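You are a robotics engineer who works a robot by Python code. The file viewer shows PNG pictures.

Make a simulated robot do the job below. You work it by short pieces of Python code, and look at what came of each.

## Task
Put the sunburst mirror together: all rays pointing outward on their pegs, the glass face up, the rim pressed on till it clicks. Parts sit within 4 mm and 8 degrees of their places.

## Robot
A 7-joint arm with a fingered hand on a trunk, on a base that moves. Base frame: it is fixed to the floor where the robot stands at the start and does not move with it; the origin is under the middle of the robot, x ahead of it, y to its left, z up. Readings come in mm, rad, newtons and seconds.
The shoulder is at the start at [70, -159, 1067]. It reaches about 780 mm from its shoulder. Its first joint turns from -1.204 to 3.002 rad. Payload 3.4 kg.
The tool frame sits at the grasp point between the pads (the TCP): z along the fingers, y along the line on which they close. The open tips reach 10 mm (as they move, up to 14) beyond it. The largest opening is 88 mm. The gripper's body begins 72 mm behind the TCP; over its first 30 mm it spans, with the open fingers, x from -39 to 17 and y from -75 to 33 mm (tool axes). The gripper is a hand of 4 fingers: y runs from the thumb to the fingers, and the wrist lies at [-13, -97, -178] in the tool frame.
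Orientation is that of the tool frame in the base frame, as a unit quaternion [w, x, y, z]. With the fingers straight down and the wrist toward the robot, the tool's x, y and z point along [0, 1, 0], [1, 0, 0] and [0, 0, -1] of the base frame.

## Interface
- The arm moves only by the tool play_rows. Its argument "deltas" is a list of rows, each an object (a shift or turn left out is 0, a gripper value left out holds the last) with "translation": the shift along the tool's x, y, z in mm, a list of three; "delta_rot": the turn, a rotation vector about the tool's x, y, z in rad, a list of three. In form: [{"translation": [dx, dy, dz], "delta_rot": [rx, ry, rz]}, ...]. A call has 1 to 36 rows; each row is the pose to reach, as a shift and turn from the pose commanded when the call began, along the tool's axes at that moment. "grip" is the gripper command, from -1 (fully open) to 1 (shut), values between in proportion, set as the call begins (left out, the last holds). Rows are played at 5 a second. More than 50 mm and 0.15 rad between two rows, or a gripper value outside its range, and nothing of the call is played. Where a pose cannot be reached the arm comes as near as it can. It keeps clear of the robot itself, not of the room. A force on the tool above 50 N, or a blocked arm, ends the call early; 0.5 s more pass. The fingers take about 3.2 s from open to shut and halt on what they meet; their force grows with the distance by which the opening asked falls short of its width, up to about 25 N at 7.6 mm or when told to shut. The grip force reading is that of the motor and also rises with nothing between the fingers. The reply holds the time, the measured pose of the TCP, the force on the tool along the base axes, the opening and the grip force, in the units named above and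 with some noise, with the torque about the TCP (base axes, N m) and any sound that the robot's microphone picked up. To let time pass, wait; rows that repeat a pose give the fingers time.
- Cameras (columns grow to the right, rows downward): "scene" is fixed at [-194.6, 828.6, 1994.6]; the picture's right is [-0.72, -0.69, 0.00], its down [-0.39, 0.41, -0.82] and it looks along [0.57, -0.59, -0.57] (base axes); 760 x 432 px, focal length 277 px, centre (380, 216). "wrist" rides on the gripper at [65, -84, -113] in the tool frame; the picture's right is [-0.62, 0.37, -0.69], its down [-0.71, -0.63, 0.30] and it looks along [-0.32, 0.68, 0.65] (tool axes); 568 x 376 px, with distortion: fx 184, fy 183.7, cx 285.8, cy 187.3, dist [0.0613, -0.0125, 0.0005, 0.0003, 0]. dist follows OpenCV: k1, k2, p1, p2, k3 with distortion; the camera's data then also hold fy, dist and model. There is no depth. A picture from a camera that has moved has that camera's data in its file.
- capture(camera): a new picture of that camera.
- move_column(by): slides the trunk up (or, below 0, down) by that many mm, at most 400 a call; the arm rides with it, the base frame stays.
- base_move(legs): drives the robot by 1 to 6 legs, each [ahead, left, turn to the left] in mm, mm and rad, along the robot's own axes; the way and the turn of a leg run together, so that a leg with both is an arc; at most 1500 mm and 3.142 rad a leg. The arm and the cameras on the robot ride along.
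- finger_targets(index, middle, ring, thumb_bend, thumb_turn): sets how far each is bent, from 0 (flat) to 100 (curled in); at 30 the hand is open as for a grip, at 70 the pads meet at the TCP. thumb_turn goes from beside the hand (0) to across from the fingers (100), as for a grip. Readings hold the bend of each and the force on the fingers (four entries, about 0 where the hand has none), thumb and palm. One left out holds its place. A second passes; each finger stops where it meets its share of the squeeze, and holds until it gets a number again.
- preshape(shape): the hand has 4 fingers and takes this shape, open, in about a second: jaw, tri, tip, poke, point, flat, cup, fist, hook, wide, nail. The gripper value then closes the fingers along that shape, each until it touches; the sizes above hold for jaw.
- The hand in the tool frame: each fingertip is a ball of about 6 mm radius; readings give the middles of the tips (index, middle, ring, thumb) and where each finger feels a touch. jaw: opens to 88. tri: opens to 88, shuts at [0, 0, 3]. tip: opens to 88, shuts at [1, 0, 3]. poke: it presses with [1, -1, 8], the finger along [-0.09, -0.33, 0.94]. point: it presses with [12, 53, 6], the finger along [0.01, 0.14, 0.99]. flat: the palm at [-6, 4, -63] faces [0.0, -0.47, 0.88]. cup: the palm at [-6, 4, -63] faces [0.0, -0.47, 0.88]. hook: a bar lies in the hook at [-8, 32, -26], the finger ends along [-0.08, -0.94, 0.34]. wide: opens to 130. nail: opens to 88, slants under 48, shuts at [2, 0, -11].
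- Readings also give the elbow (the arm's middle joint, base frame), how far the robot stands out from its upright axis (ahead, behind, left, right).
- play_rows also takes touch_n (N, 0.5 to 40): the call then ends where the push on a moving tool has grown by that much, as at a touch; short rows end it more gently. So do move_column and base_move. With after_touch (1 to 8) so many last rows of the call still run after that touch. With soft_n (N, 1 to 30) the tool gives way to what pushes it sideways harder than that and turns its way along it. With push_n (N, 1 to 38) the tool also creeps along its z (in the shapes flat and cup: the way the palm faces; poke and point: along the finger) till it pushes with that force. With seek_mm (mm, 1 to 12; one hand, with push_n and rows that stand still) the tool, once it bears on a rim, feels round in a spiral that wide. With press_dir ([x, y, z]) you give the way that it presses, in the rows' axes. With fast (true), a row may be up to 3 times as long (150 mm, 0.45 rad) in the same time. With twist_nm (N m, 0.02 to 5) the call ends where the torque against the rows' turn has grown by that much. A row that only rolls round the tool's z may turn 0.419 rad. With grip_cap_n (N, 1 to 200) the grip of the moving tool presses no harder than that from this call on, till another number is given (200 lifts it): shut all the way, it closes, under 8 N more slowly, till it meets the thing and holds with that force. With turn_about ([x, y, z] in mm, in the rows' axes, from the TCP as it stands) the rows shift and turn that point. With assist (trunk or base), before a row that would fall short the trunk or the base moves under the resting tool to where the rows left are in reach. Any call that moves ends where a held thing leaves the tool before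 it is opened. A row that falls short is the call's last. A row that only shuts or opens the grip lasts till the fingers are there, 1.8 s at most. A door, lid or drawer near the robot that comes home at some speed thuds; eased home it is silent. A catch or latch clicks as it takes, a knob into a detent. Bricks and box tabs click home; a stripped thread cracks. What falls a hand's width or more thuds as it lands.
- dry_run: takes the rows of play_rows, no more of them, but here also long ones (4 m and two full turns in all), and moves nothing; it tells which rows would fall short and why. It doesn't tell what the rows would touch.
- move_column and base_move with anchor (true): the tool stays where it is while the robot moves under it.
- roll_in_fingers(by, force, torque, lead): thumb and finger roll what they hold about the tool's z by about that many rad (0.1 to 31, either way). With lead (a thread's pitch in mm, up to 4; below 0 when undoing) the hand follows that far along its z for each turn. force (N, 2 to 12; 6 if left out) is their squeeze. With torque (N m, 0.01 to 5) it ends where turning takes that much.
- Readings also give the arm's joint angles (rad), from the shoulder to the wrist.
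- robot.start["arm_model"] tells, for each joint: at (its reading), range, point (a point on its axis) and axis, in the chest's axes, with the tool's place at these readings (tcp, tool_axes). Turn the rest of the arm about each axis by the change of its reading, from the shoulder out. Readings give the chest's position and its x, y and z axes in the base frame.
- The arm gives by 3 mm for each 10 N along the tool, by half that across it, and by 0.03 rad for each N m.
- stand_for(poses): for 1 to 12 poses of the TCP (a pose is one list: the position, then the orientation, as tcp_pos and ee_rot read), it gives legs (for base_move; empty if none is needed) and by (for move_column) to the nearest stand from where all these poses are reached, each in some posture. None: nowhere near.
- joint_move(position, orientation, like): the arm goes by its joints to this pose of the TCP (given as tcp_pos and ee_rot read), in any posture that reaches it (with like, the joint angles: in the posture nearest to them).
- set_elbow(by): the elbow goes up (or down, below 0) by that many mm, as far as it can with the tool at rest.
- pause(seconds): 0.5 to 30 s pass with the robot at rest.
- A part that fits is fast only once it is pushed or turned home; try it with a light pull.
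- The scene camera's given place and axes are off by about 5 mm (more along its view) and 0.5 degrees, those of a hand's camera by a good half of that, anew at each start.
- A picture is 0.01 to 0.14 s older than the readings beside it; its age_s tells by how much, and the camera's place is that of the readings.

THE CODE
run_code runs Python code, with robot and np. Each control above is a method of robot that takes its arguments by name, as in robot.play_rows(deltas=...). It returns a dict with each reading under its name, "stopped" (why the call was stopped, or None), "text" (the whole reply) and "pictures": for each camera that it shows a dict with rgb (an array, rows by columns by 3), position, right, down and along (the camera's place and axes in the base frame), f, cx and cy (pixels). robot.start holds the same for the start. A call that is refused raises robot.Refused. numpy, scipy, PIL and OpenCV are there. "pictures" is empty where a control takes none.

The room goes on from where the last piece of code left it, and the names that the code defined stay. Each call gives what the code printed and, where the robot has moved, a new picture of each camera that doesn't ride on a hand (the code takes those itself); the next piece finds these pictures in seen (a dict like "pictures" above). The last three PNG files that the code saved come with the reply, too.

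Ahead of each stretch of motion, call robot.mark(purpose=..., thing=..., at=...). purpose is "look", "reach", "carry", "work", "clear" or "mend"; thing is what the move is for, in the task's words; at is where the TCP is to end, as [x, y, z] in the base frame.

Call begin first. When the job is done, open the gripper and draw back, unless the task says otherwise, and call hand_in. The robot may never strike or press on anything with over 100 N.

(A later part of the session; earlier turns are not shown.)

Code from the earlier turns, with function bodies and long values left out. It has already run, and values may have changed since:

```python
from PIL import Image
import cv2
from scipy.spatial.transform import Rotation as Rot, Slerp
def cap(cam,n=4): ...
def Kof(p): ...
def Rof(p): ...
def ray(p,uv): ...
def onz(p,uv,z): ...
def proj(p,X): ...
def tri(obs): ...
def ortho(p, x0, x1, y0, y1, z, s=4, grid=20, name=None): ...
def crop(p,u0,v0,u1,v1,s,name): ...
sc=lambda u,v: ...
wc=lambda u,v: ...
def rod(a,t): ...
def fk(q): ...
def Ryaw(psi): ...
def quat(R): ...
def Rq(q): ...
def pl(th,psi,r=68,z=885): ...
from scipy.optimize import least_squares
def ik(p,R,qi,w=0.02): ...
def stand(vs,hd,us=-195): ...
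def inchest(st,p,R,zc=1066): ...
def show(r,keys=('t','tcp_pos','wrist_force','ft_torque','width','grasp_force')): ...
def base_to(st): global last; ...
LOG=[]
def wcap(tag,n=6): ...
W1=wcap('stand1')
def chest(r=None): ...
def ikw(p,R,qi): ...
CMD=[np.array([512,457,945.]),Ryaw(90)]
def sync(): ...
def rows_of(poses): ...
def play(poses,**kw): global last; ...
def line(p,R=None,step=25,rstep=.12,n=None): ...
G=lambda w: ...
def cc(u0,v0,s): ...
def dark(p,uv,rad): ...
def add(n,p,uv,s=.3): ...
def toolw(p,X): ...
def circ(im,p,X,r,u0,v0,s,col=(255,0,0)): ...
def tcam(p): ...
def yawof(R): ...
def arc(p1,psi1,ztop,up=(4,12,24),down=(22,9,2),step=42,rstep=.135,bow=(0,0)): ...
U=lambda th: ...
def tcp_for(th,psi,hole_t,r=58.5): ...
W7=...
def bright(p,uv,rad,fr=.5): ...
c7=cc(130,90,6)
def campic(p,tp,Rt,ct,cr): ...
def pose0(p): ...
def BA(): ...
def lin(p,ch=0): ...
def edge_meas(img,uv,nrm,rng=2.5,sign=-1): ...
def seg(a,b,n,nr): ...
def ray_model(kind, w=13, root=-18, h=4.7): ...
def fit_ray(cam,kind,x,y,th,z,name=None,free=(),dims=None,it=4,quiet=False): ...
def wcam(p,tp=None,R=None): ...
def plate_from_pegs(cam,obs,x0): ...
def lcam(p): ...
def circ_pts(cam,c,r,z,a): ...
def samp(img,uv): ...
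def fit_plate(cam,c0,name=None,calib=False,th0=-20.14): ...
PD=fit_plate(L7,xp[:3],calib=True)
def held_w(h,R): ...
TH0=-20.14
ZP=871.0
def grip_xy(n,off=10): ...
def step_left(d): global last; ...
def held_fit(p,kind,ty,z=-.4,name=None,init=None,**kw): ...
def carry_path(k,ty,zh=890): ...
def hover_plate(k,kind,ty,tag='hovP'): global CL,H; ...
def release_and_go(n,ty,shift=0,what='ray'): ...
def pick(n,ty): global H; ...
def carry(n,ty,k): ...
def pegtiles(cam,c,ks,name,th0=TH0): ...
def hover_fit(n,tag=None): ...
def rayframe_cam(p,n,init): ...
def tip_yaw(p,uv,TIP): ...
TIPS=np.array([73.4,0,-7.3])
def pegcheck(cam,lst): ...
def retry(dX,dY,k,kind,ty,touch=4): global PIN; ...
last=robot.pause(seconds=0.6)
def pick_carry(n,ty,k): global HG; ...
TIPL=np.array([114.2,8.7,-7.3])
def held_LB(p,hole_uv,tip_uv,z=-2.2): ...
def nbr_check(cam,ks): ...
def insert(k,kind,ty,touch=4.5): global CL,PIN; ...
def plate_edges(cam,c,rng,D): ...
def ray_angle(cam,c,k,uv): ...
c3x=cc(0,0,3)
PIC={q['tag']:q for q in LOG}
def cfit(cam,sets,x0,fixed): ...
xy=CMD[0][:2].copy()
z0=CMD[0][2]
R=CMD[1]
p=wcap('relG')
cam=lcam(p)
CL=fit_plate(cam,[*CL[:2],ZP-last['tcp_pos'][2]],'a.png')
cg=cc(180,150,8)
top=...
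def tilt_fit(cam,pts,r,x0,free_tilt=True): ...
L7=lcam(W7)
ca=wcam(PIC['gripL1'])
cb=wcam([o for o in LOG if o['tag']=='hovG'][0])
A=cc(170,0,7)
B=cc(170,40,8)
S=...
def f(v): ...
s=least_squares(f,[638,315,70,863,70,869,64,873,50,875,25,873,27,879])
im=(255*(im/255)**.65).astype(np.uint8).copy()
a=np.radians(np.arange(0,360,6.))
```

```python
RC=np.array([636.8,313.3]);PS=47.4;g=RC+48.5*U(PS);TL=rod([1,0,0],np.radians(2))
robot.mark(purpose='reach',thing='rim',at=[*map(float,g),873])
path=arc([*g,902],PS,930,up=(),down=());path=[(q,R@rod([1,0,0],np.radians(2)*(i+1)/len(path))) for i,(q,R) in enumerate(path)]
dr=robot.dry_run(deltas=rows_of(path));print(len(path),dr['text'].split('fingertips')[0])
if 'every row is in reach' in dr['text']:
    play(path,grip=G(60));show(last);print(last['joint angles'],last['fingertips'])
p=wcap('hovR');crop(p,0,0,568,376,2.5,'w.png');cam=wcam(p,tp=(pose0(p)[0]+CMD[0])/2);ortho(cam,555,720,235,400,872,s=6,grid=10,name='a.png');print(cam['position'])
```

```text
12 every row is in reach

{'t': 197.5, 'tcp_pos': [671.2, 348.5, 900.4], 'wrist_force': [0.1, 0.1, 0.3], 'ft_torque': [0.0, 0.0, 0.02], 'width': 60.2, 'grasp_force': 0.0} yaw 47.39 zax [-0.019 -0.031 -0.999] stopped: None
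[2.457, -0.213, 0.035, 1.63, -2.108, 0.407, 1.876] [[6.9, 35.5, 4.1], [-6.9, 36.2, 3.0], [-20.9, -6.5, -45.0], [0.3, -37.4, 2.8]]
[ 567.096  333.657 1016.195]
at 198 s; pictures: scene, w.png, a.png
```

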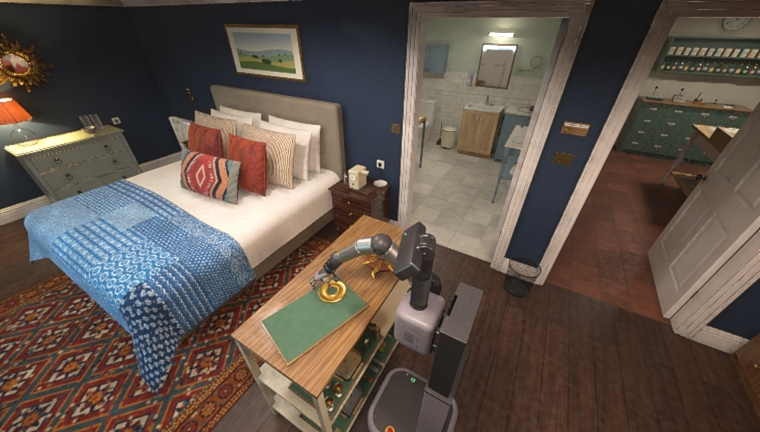

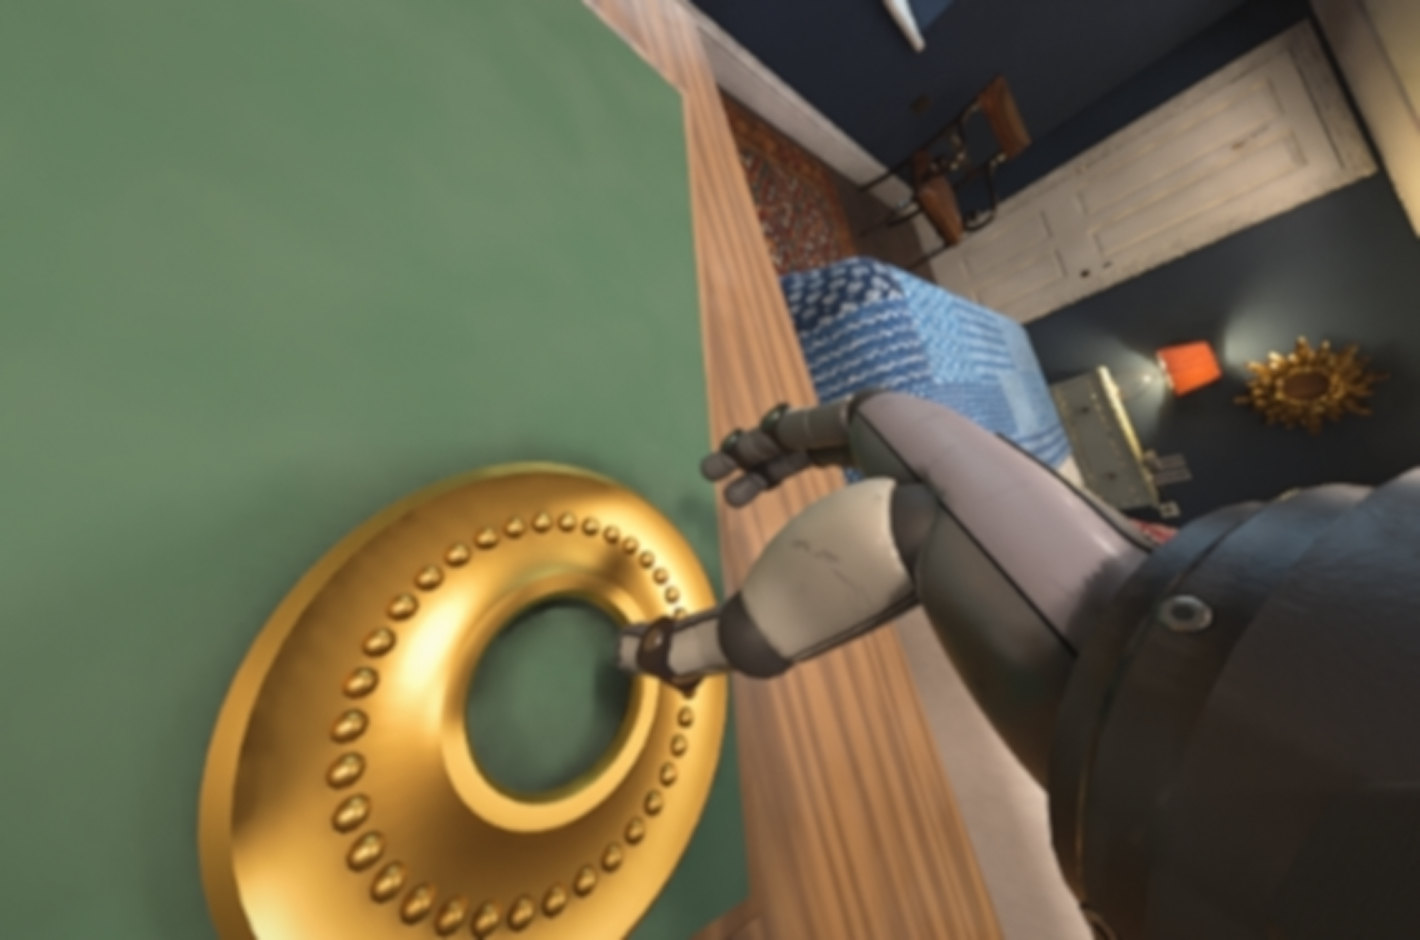

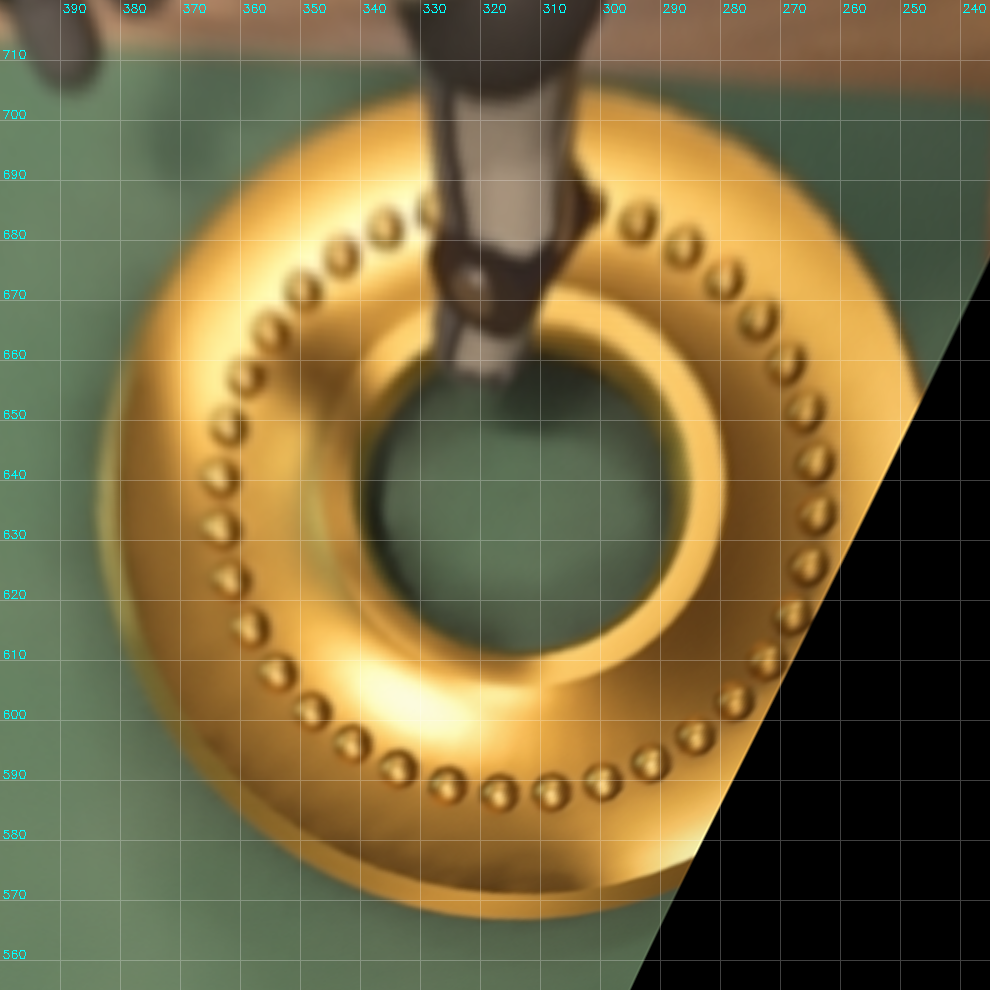

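```python
RC=np.array([637.3,313.7]);g=RC+49*U(PS);R=CMD[1]
play([(np.array([*g,z]),R) for z in (897,889,883,879,876.5,875,873.7,872.6)],touch_n=4);show(last);print(last['finger forces'],last.get('touch'),last['joint angles'])
p=wcap('preR')
if last['tcp_pos'][2]<876.5:
    if last['stopped']:CMD[0]=np.array([*g,CMD[0][2]])
    play([(CMD[0],CMD[1])],grip=1,grip_cap_n=11);show(last);print(last['finger forces'],last['fingertips'],last.get('touch'))
p=wcap('gripR');crop(p,70,150,340,376,4.5,'a.png');print(pose0(p)[0]);ortho(wcam(p),555,720,235,400,872,s=6,grid=10,name='b.png');
```

```text
{'t': 199.5, 'tcp_pos': [673.3, 348.7, 872.8], 'wrist_force': [-0.4, 1.0, 2.2], 'ft_torque': [0.04, -0.04, 0.04], 'width': 60.2, 'grasp_force': 0.0} yaw 47.43 zax [-0.018 -0.029 -0.999] stopped: None
[1.0, 0.9, 0.1, 0.0, 0.1, 0.0] [[10.9, 38.9, 10.4], [-8.8, 36.4, 9.7], None, None] [2.386, -0.173, 0.07, 1.625, -2.068, 0.332, 1.791]
{'t': 202.4, 'tcp_pos': [673.1, 348.8, 872.6], 'wrist_force': [0.9, 0.8, 2.5], 'ft_torque': [0.1, -0.06, -0.04], 'width': 37.0, 'grasp_force': 11.1} yaw 47.29 zax [-0.017 -0.028 -0.999] stopped: None
[8.9, 4.7, 0.0, 0.1, 10.1, 0.0] [[8.7, 22.2, 2.7], [-7.5, 22.9, 3.5], [-21.3, -5.5, -50.8], [0.5, -27.9, 1.9]] [[8.5, 19.3, 5.8], [-7.3, 19.6, 3.0], None, [0.4, -24.1, 1.6]]
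[672.29  349.459 872.897]
at 202 s; pictures: scene, a.png, b.png
```

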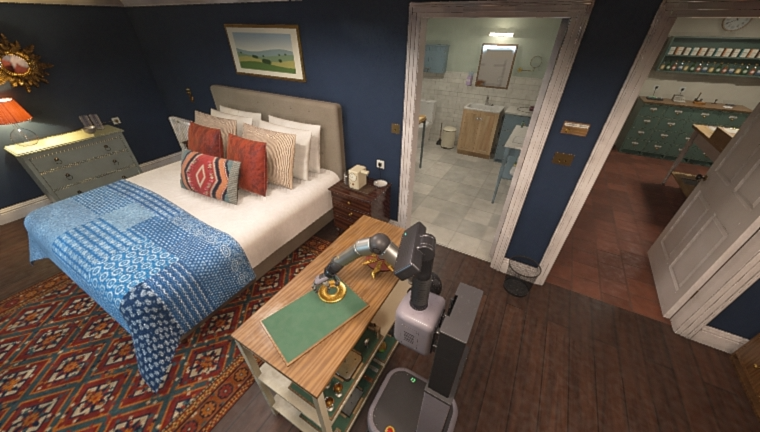

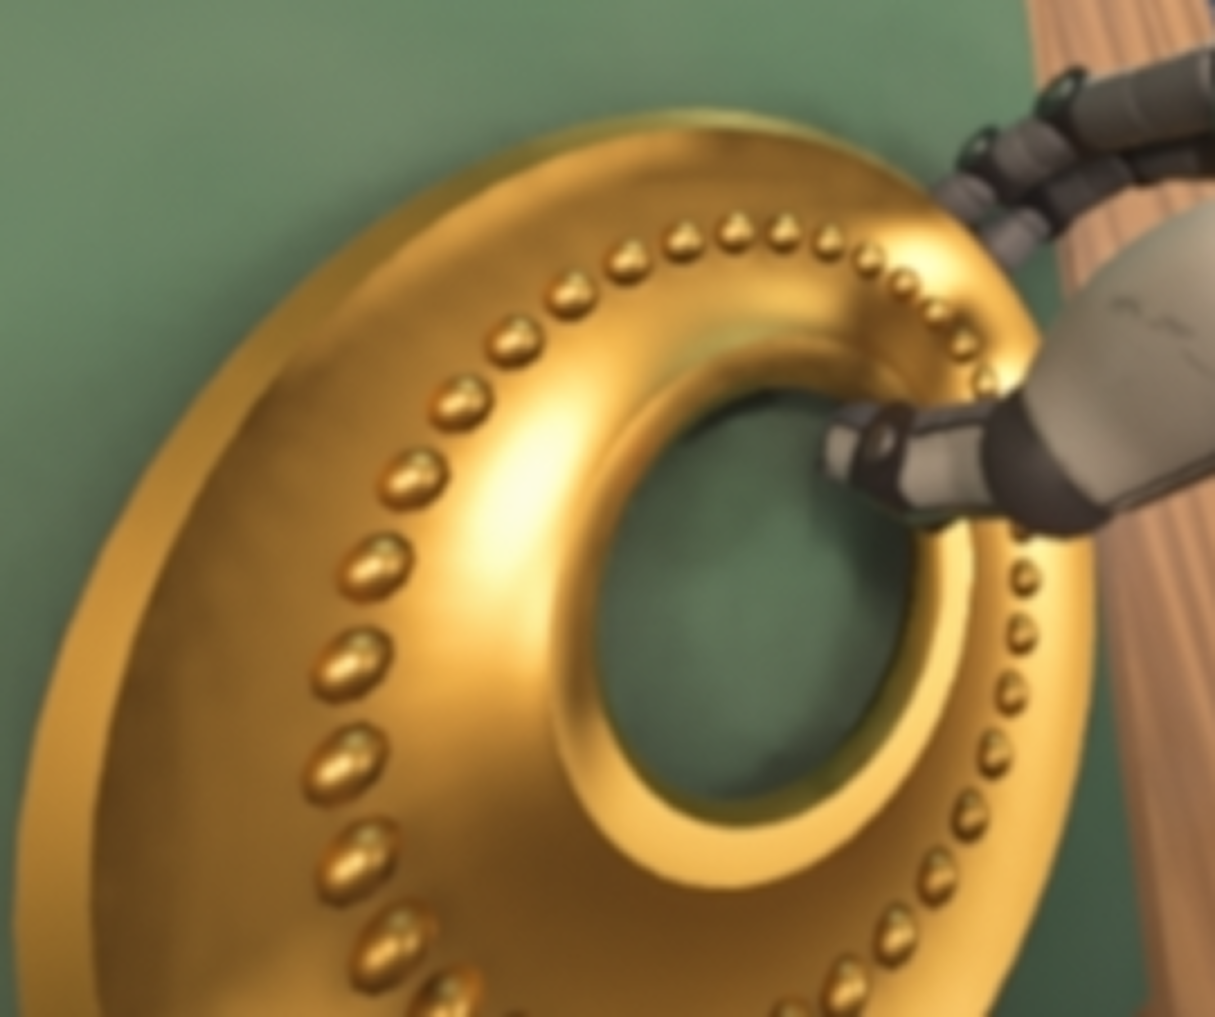

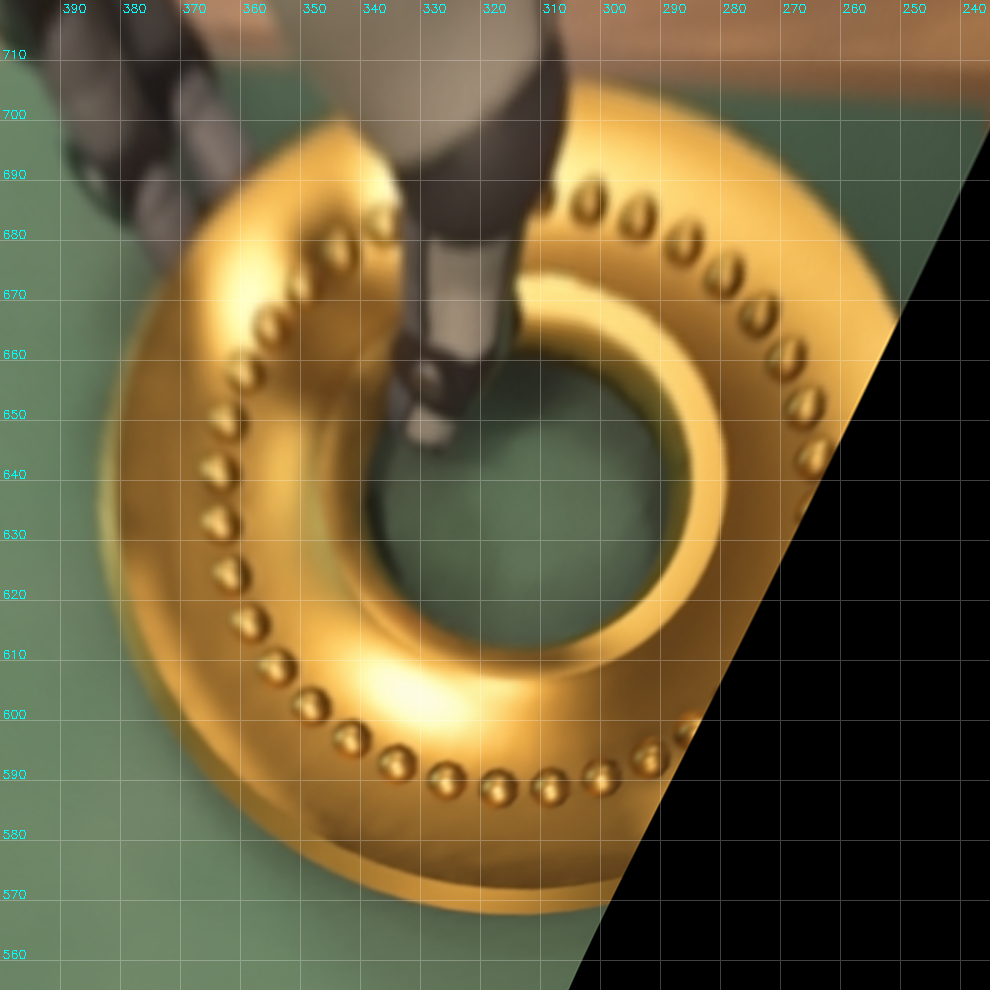

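```python
robot.mark(purpose='carry',thing='rim',at=[657.5,-12,889])
p0=CMD[0].copy();R=CMD[1];PG=p
play([(p0+[0,0,h],R) for h in (3,8,16,26)]);show(last);print(last['finger forces'],last['fingertips'],last.get('touch'))
p=wcap('liftR');crop(p,70,150,340,376,4.5,'a.png');
from scipy.ndimage import gaussian_filter
def rim_pose(cam,x0,name=None,fix_tilt=False,rb=49.8):
    # x: centre of the bead circle, two slopes, bead phase
    x=np.array(x0,float);g=np.log(cam['rgb'][:,:,:2].astype(float).mean(2)+15)
    def beads(v):
        a=np.radians(v[5]+10*np.arange(36));P=rb*np.c_[np.cos(a),np.sin(a),0*a];return v[:3]+P@Rot.from_rotvec([v[3],v[4],0]).as_matrix().T
    ang=np.radians(np.arange(0,360,15))
    for rng in (3.5,1.5,.8):
        B=beads(x);ob=[]
        for i,b in enumerate(B):
            uv=proj(cam,b)[0]
            if not(8<uv[0]<560 and 8<uv[1]<366) or HM2[int(uv[1]),int(uv[0])]:continue
            d=b-cam['position'];d/=np.linalg.norm(d);e1=np.cross(d,[1,0,0]);e1/=np.linalg.norm(e1);e2=np.cross(d,e1)
            ring=np.outer(np.cos(ang),e1)+np.outer(np.sin(ang),e2);o=np.linspace(-rng,rng,15);O=np.array([a*e1+c*e2 for a in o for c in o])
            I=[samp(g,proj(cam,(b+O[:,None,:]+r*ring[None]).reshape(-1,3))).reshape(len(O),-1) for r in (.8,2.3,3.7)]
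            sc_=(np.clip(I[2]-I[1],-.3,.3)+.3*np.clip(I[0]-I[1],-.3,.3)).mean(1);k=sc_.argmax();ob.append((i,proj(cam,b+O[k])[0]))
        ii=[o[0] for o in ob];T=np.array([o[1] for o in ob])
        s=least_squares(lambda v:np.r_[(proj(cam,beads(v)[ii])-T).ravel(),v[3:5]*(1e4 if fix_tilt else 0)],x,loss='soft_l1',f_scale=.5,x_scale=[1,1,1,.01,.01,1]);x=s.x
    print('rim',x[:3],'tilt deg',np.degrees(x[3:5]),'phase',x[5].round(2),'med',np.median(abs(s.fun)).round(2),len(ii))
    if name:
        im=crop(cam,40,100,380,376,3.6,name)
        for q in proj(cam,beads(x)):cv2.circle(im,tuple(((q-[40,100]+.5)*3.6).astype(int)),2,(0,0,255),-1)
        Image.fromarray(im).save(name)
    return x
HM2=np.zeros((376,568),np.uint8);cv2.fillPoly(HM2,[np.array([(248,236),(290,232),(296,215),(330,185),(568,150),(568,376),(400,376),(360,255),(312,276),(270,274),(246,262)],np.int32)],1)
hv=[o for o in LOG if o['tag']=='hovR'][0]
rim_pose(wcam(hv),[637.5,313.7,872,0,0,6]);xr0=rim_pose(lcam(PG),[638.3-672.3,313.7-349.5,-.9,0,0,6]);xr=rim_pose(lcam(p),xr0,'b.png')
```

```text
{'t': 203.7, 'tcp_pos': [671.3, 349.5, 897.6], 'wrist_force': [0.4, -1.5, -1.2], 'ft_torque': [-0.01, -0.05, -0.02], 'width': 36.4, 'grasp_force': 10.8} yaw 47.54 zax [-0.018 -0.03  -0.999] stopped: None
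[6.5, 4.5, 0.0, 0.0, 10.8, 0.0] [[8.2, 20.6, 3.3], [-7.5, 22.9, 3.5], [-21.4, -4.7, -55.7], [-0.1, -29.6, 1.4]] [[7.1, 18.6, 3.9], [-7.2, 18.8, 2.9], None, [-0.3, -25.2, 1.9]]
rim [638.194 313.644 871.171] tilt deg [-0.53   0.307] phase 6.13 med 0.15 30
rim [-34.179 -35.821  -1.317] tilt deg [-1.013  0.544] phase 6.12 med 0.19 25
rim [-34.683 -36.209  -1.836] tilt deg [-1.071 -0.227] phase 6.11 med 0.18 25
at 204 s; pictures: scene, a.png, b.png
```

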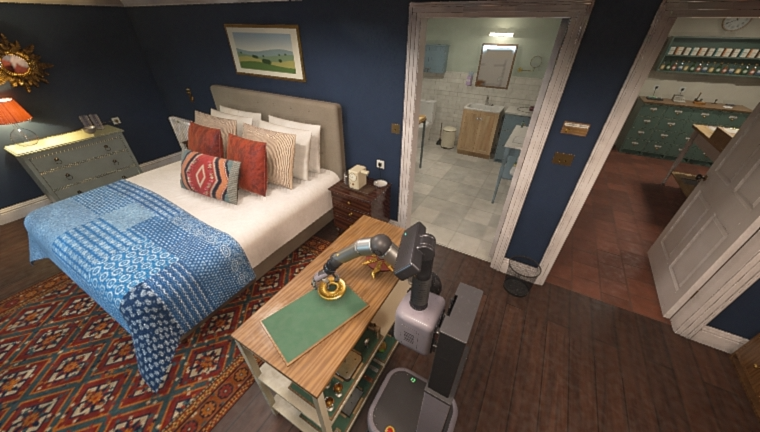

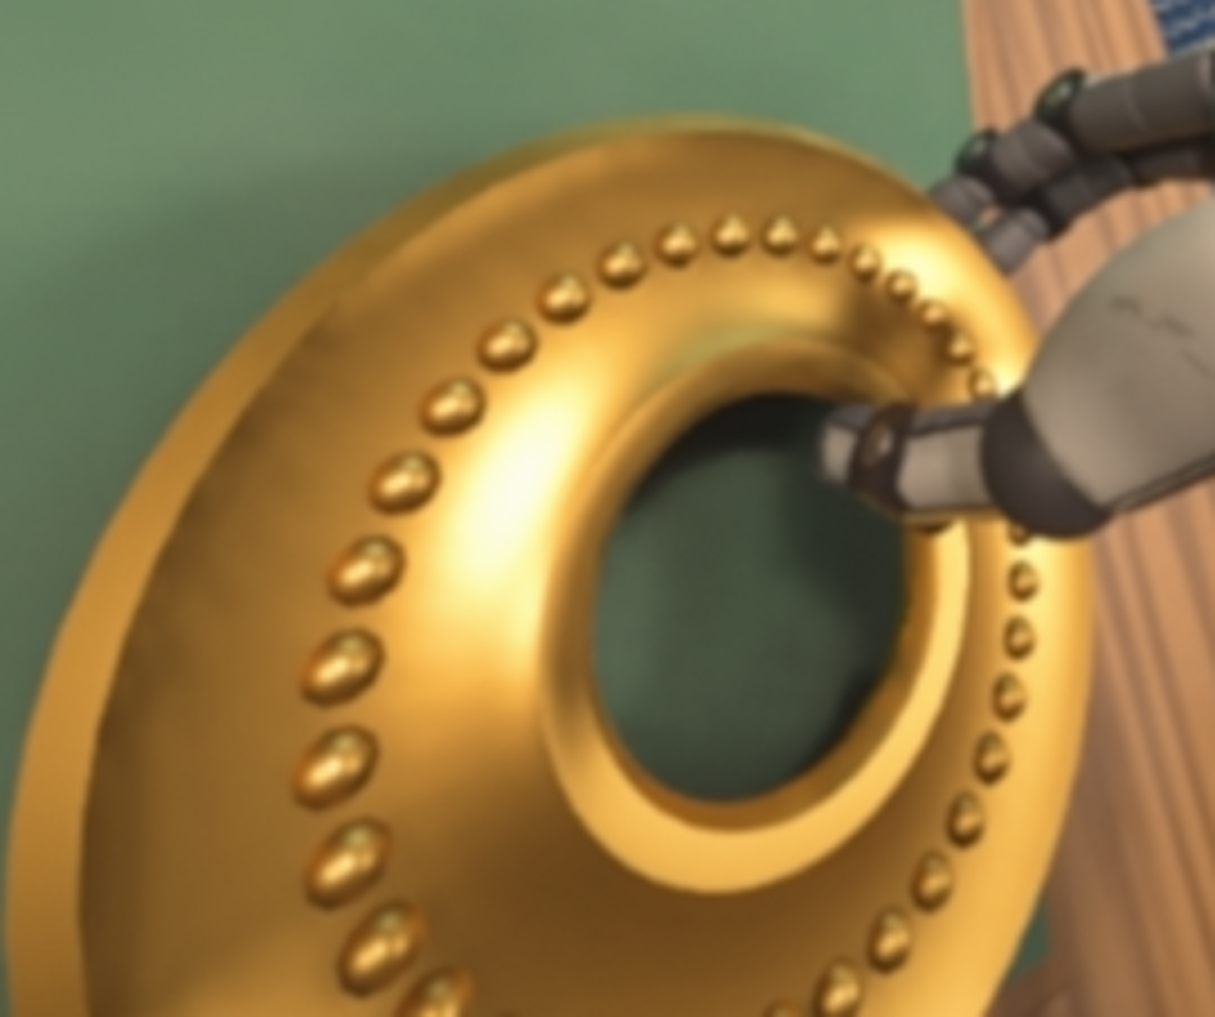

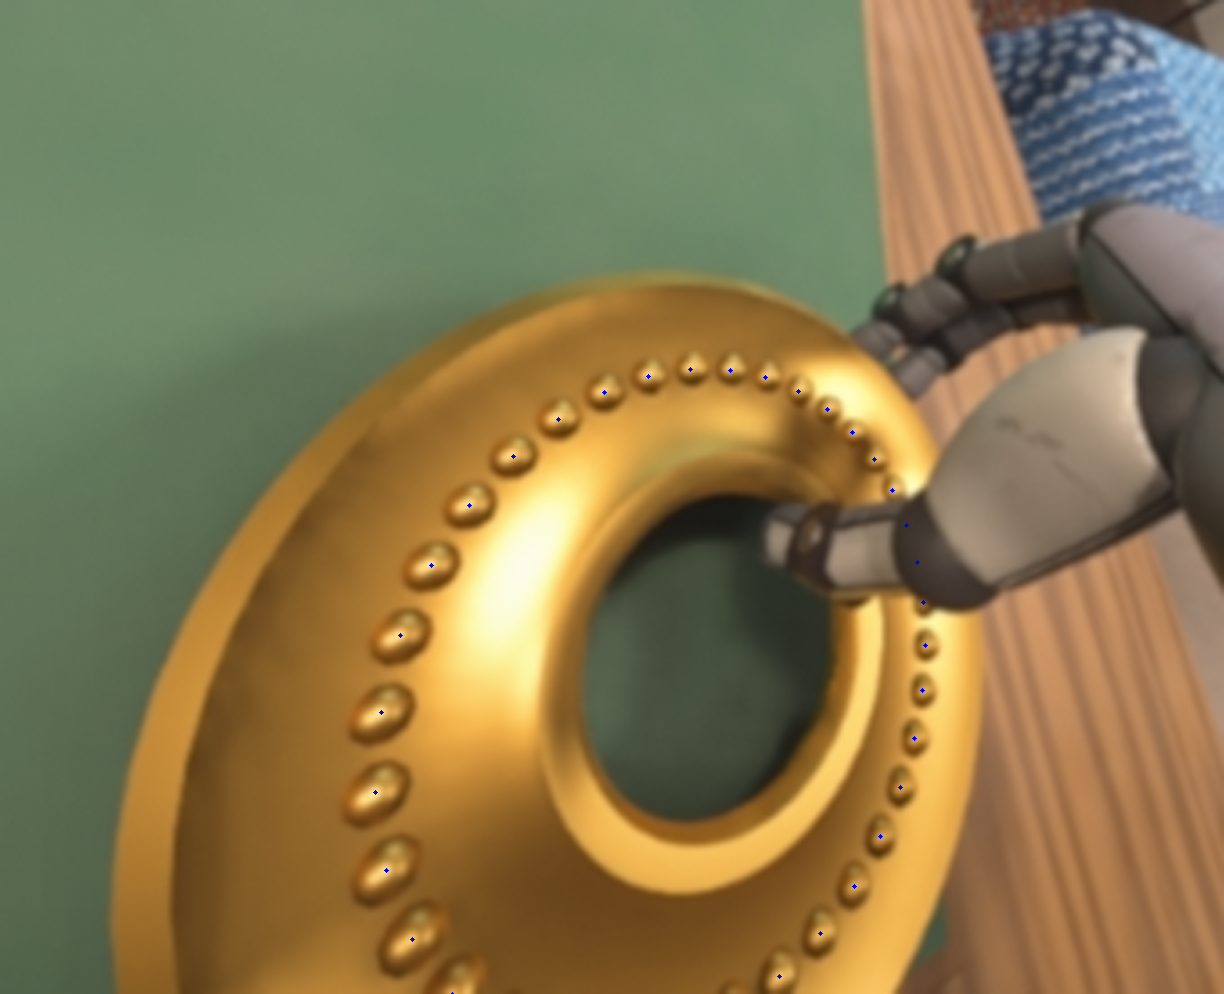

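```python
C=np.array([623.7,-48.8]);tg=C-xr[:2]
def tilted(path):return [(q,R@TL) for q,R in path]
path=tilted(arc([*tg,903],PS,925,up=(),down=(),step=34));dr=robot.dry_run(deltas=rows_of(path));print(len(path),dr['text'].split('fingertips')[0])
if 'every row is in reach' in dr['text']:
    play(path);show(last);print(last['finger forces'],last.get('touch'),last['joint angles'])
p=wcap('hovRP');cam=lcam(p);xr=rim_pose(cam,xr,'b.png');CL=fit_plate(cam,np.r_[C,ZP]-pose0(p)[0],'a.png');print(CL+pose0(p)[0],CL[:2]-xr[:2])
```

```text
13 every row is in reach

{'t': 206.8, 'tcp_pos': [659.6, -14.6, 901.8], 'wrist_force': [-0.3, -0.1, -1.2], 'ft_torque': [0.04, -0.02, 0.0], 'width': 36.4, 'grasp_force': 11.2} yaw 47.29 zax [-0.019 -0.027 -0.999] stopped: None
[6.5, 4.4, 0.0, 0.1, 10.9, 0.1] [[7.0, 18.1, 3.6], [-6.8, 18.4, 2.7], None, [0.5, -25.3, 1.9]] [2.615, 0.457, -0.552, 1.658, -2.351, 0.775, 1.285]
rim [-35.733 -36.586   1.152] tilt deg [0.329 3.65 ] phase 6.78 med 0.51 24
plate fit [-35.256 -31.725 -35.932] med 0.1 [37, 0, 0, 0]
[624.48  -45.31  866.729] [0.477 4.861]
at 207 s; pictures: scene, b.png, a.png
```

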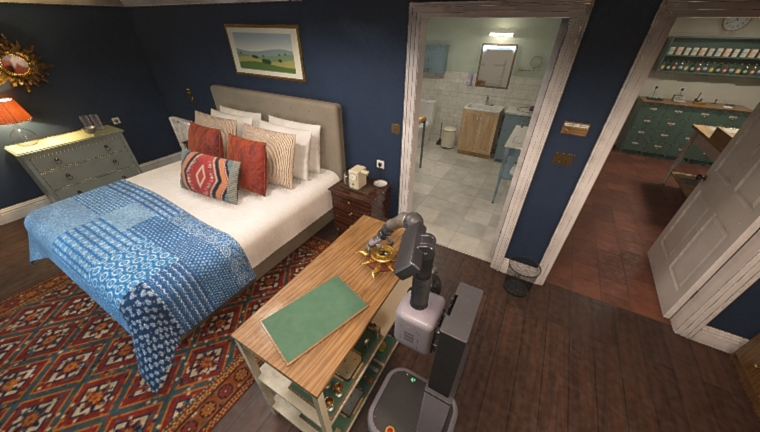

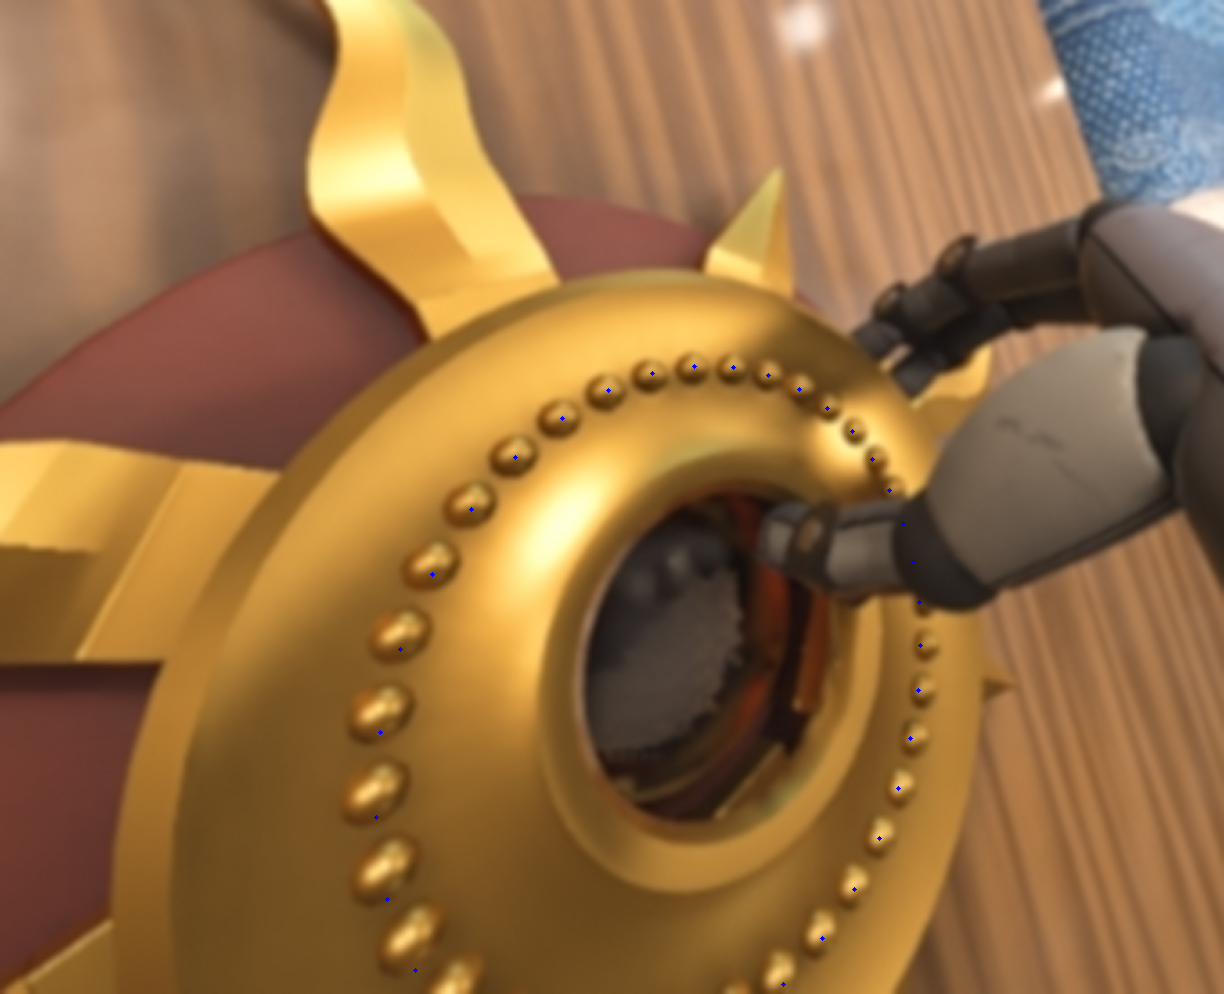

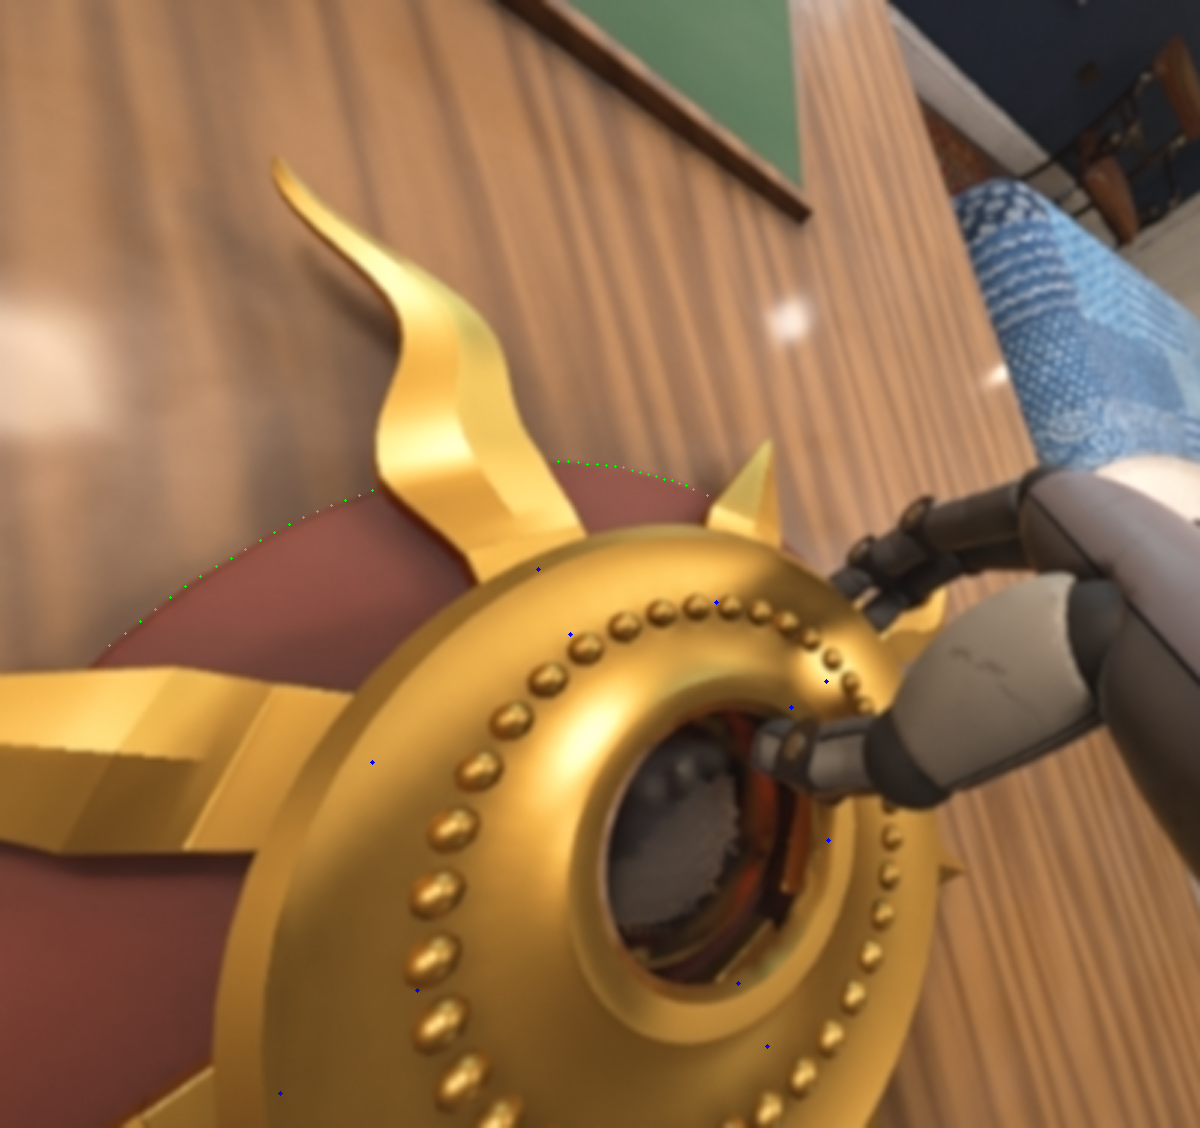

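```python
pl_=[o for o in LOG if o['tag']=='liftR'][0];RT=pose0(pl_)[1].T@np.array([-34.683,-36.209,-1.836]);print(RT)
ANG={0:1.2,1:0,2:-3.3,3:-.95,4:5.0,-3:1.6,-2:1.4,-1:0}
def rp(k,x,y,z): th=TH0+45*k;return np.r_[59*U(th)+x*U(th+ANG[k])+y*U(th+ANG[k]+90),1.7+z]
def plate_pts(cam,F,c0,zprior,zs=.7):
    c=np.array(c0,float)
    for rng in (4,2):
        e=plate_edges(cam,c,rng,PD)[0]
        s=least_squares(lambda v:np.r_[np.ravel([proj(cam,v+X)[0]-uv for X,uv in F])/.7,((circ_pts(cam,v,PD['R'],v[2]+PD['zR'],e[2])[0]-e[3])*e[4]).sum(1)/1.2,(v[2]-zprior)/zs],c,loss='soft_l1');c=s.x
    print(c,s.fun[:2*len(F)]*.7);return c
F=[(rp(3,*TIPL),c3x(276,157)),(rp(2,*TIPS),c3x(769,437)),(rp(0,*TIPS),c3x(966,873)),(rp(4,18,13,0),c3x(185,851)),(rp(4,18,-13,0),c3x(270,683)),(rp(3,18,13,0),c3x(465,550))]
t0=pose0(p)[0];CL=plate_pts(cam,F,np.r_[C,871.2]-t0,871.2-t0[2]);print(CL+t0,CL[:2]-(pose0(p)[1]@RT)[:2])
def ov(p,cam,CL,name):
    im=crop(p,180,220,300,350,8,name);im=(255*(im/255)**.6).astype(np.uint8).copy();a=np.radians(np.arange(0,360,5.))
    for r,z,col in [(36,.9,(0,255,0)),(28.7,8,(0,255,255))]:
        for q in circ_pts(cam,CL,r,CL[2]+z,a)[0]:cv2.circle(im,tuple(((q-[180,220]+.5)*8).astype(int)),2,col,-1)
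    for k in (0,-1,1):
        for q in proj(cam,[CL+rp(k,-18.8,y,0) for y in np.linspace(-13,13,6)]):cv2.circle(im,tuple(((q-[180,220]+.5)*8).astype(int)),2,(0,0,255),-1)
    Image.fromarray(im).save(name)
ov(p,cam,CL,'a.png')
```

```text
[  1.103 -50.037   3.526]
[-35.636 -33.635 -31.826] [ 0.338  1.662  0.684  0.508  0.205 -1.638 -1.158  0.257  1.285  0.098 -0.177  0.579]
[624.1   -47.22  870.835] [-0.88  2.5 ]
at 207 s; pictures: a.png
```

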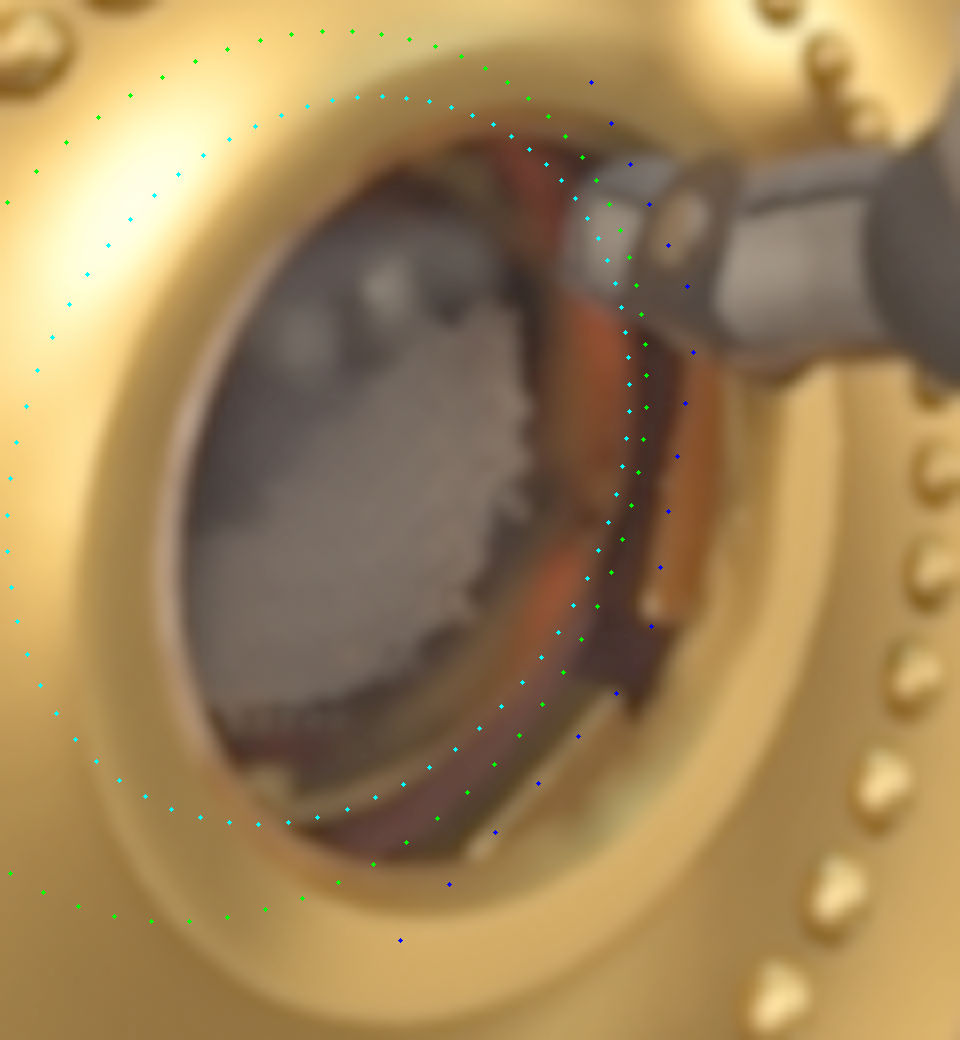

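```python
d=CL[:2]-(pose0(p)[1]@RT)[:2];xy=CMD[0][:2]+d;zp=CMD[0][2]+CL[2];R=CMD[1]
play([(np.array([*xy,zp+h]),R) for h in (28,24,22,20.7,19.4,18.2,17,15.8,14.6,13.4,12.2,11)],touch_n=3);show(last);print(last['finger forces'],last.get('touch'),last['fingertips']);print([l for l in last['text'].split('\n') if 'sound' in l or 'click' in l or 'heard' in l])
p=wcap('seatR');cam=lcam(p);t0=pose0(p)[0];print(t0);crop(p,0,0,400,376,3,'b.png');ov(p,cam,np.r_[CL[:2]-d,871-t0[2]],'a.png')
```

```text
{'t': 208.9, 'tcp_pos': [658.8, -11.0, 890.8], 'wrist_force': [0.4, 0.4, 0.6], 'ft_torque': [0.02, -0.02, -0.05], 'width': 36.0, 'grasp_force': 10.5} yaw 47.43 zax [-0.02  -0.029 -0.999] stopped: stopped in row 8: the force on the tool changed by as much as was asked; the commanded pose now lies on the row's line, as far along as the tool got
[6.5, 4.1, 0.0, 0.1, 11.7, 0.1] [[7.4, 18.4, 4.0], [-7.1, 18.9, 3.0], None, [0.8, -26.0, 2.9]] [[8.2, 20.6, 3.3], [-7.5, 22.9, 3.5], [-21.4, -4.7, -55.7], [-0.1, -29.6, 1.4]]
[]
[658.318 -10.524 890.795]
at 209 s; pictures: scene, b.png, a.png
```

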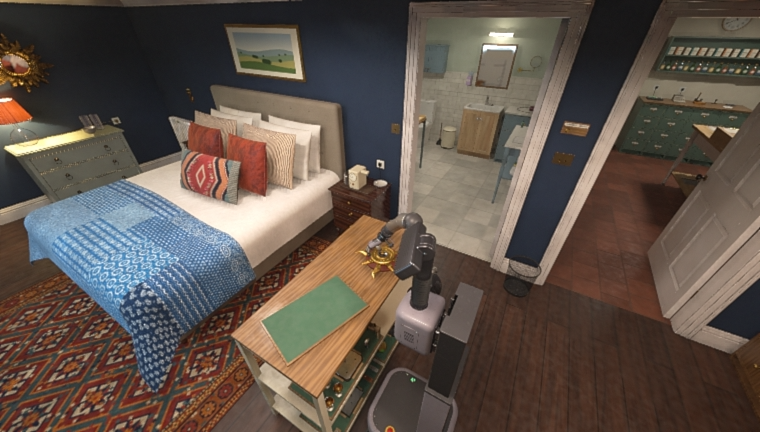

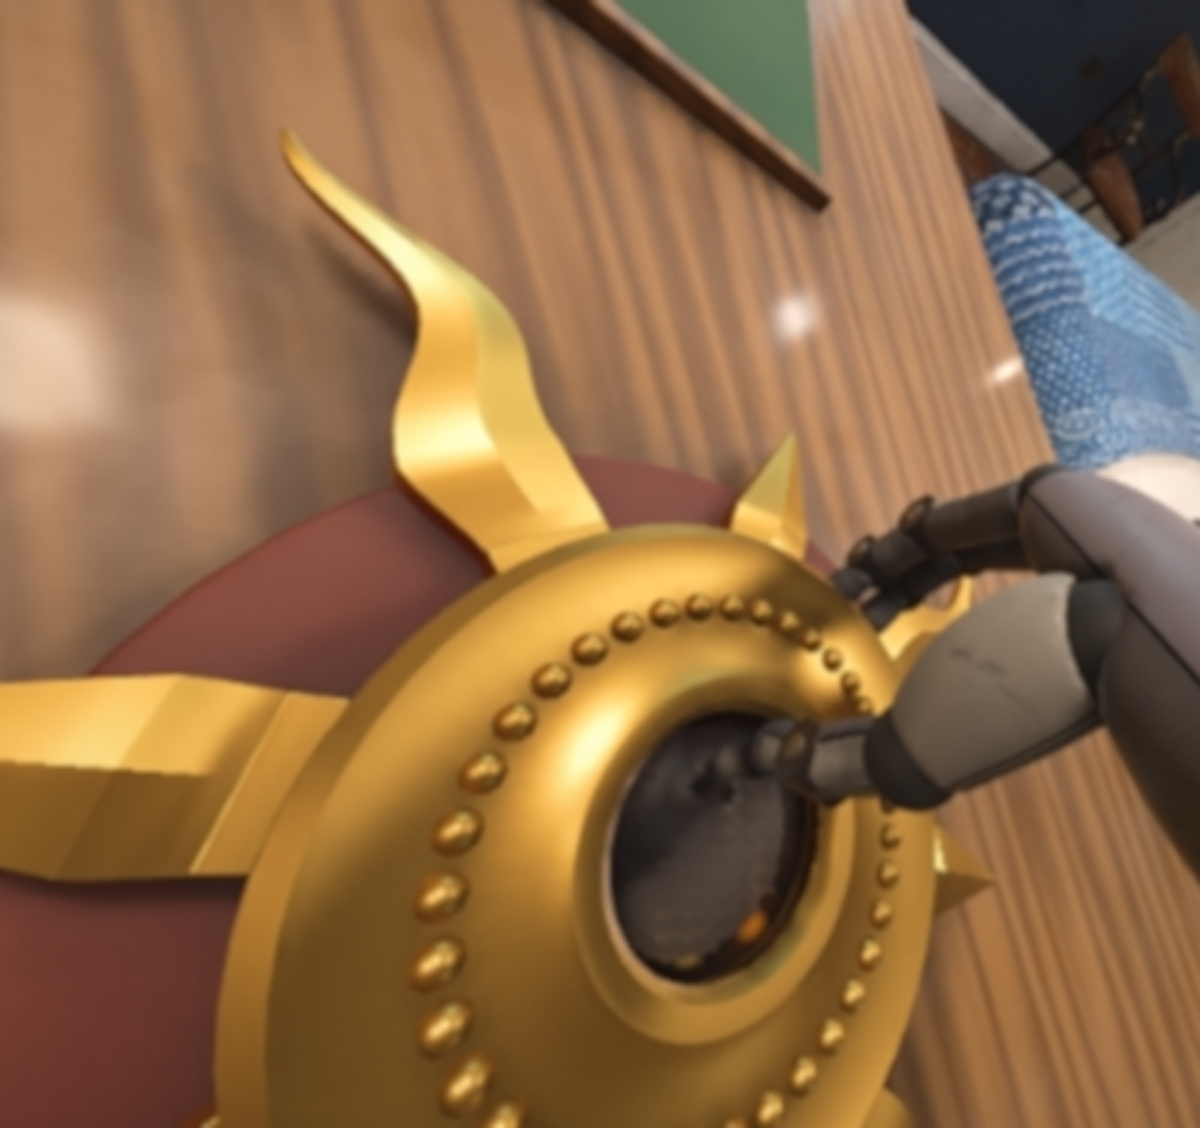

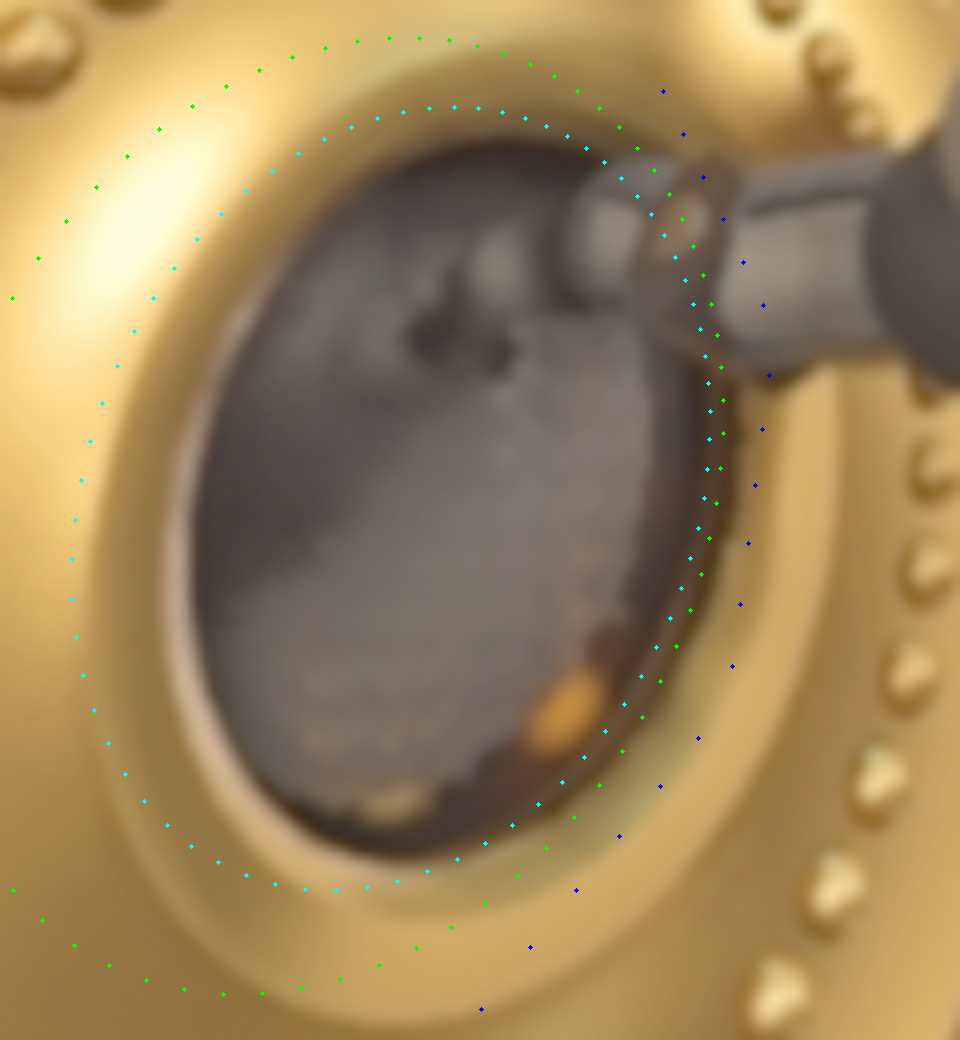

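```python
F=[(rp(3,*TIPL),c3x(284,128)),(rp(2,*TIPS),c3x(793,431)),(rp(0,*TIPS),c3x(997,882)),(rp(4,18,13,0),c3x(190,875)),(rp(4,18,-13,0),c3x(280,692)),(rp(3,18,13,0),c3x(485,548))]
CL=plate_pts(cam,F,np.r_[CL[:2]-d,871-t0[2]],871.2-t0[2]);print(CL+t0)
bu=[(468,1085),(445,1027),(438,963),(441,895),(456,830),(482,771),(515,721),(551,680),(590,648),(628,626),(665,613),(700,606),(733,606),(762,611),(790,622),(812,638),(833,659),(850,682),(890,836),(888,874),(881,914),(869,954),(853,995),(831,1035),(804,1075),(769,1109)]
def bead_fit(cam,uvs,x0):
    def f(v):
        n=Rot.from_rotvec([v[3],v[4],0]).as_matrix();o=[]
        for uv in uvs:
            dd=ray(cam,uv);X=n.T@(cam['position']+dd*((v[:3]-cam['position'])@n[:,2])/(dd@n[:,2])-v[:3]);a=np.degrees(np.arctan2(X[1],X[0]))-v[5]
            o+=[np.linalg.norm(X)-49.8,np.radians((a+5)%10-5)*49.8]
        return np.array(o)
    s=least_squares(f,x0,x_scale=[1,1,1,.01,.01,1]);print('rim',s.x[:3],np.degrees(s.x[3:5]),s.x[5],np.abs(s.fun).max());return s.x
xr=bead_fit(cam,[c3x(*u) for u in bu],[-34.7,-36.2,-1.8,0,0,6.1]);print(CL-xr[:3])
```

```text
[-34.129 -36.786 -19.913] [ 0.941  2.357  0.564  0.71  -0.173 -0.706 -1.298  0.625  1.889 -0.153  0.225  0.656]
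[624.189 -47.31  870.882]
rim [-34.49  -36.162  -0.909] [0.475 0.821] 6.3443640961655445 0.5960292754603529
[  0.361  -0.624 -19.004]
at 209 s; pictures: none, as the robot has not moved
```

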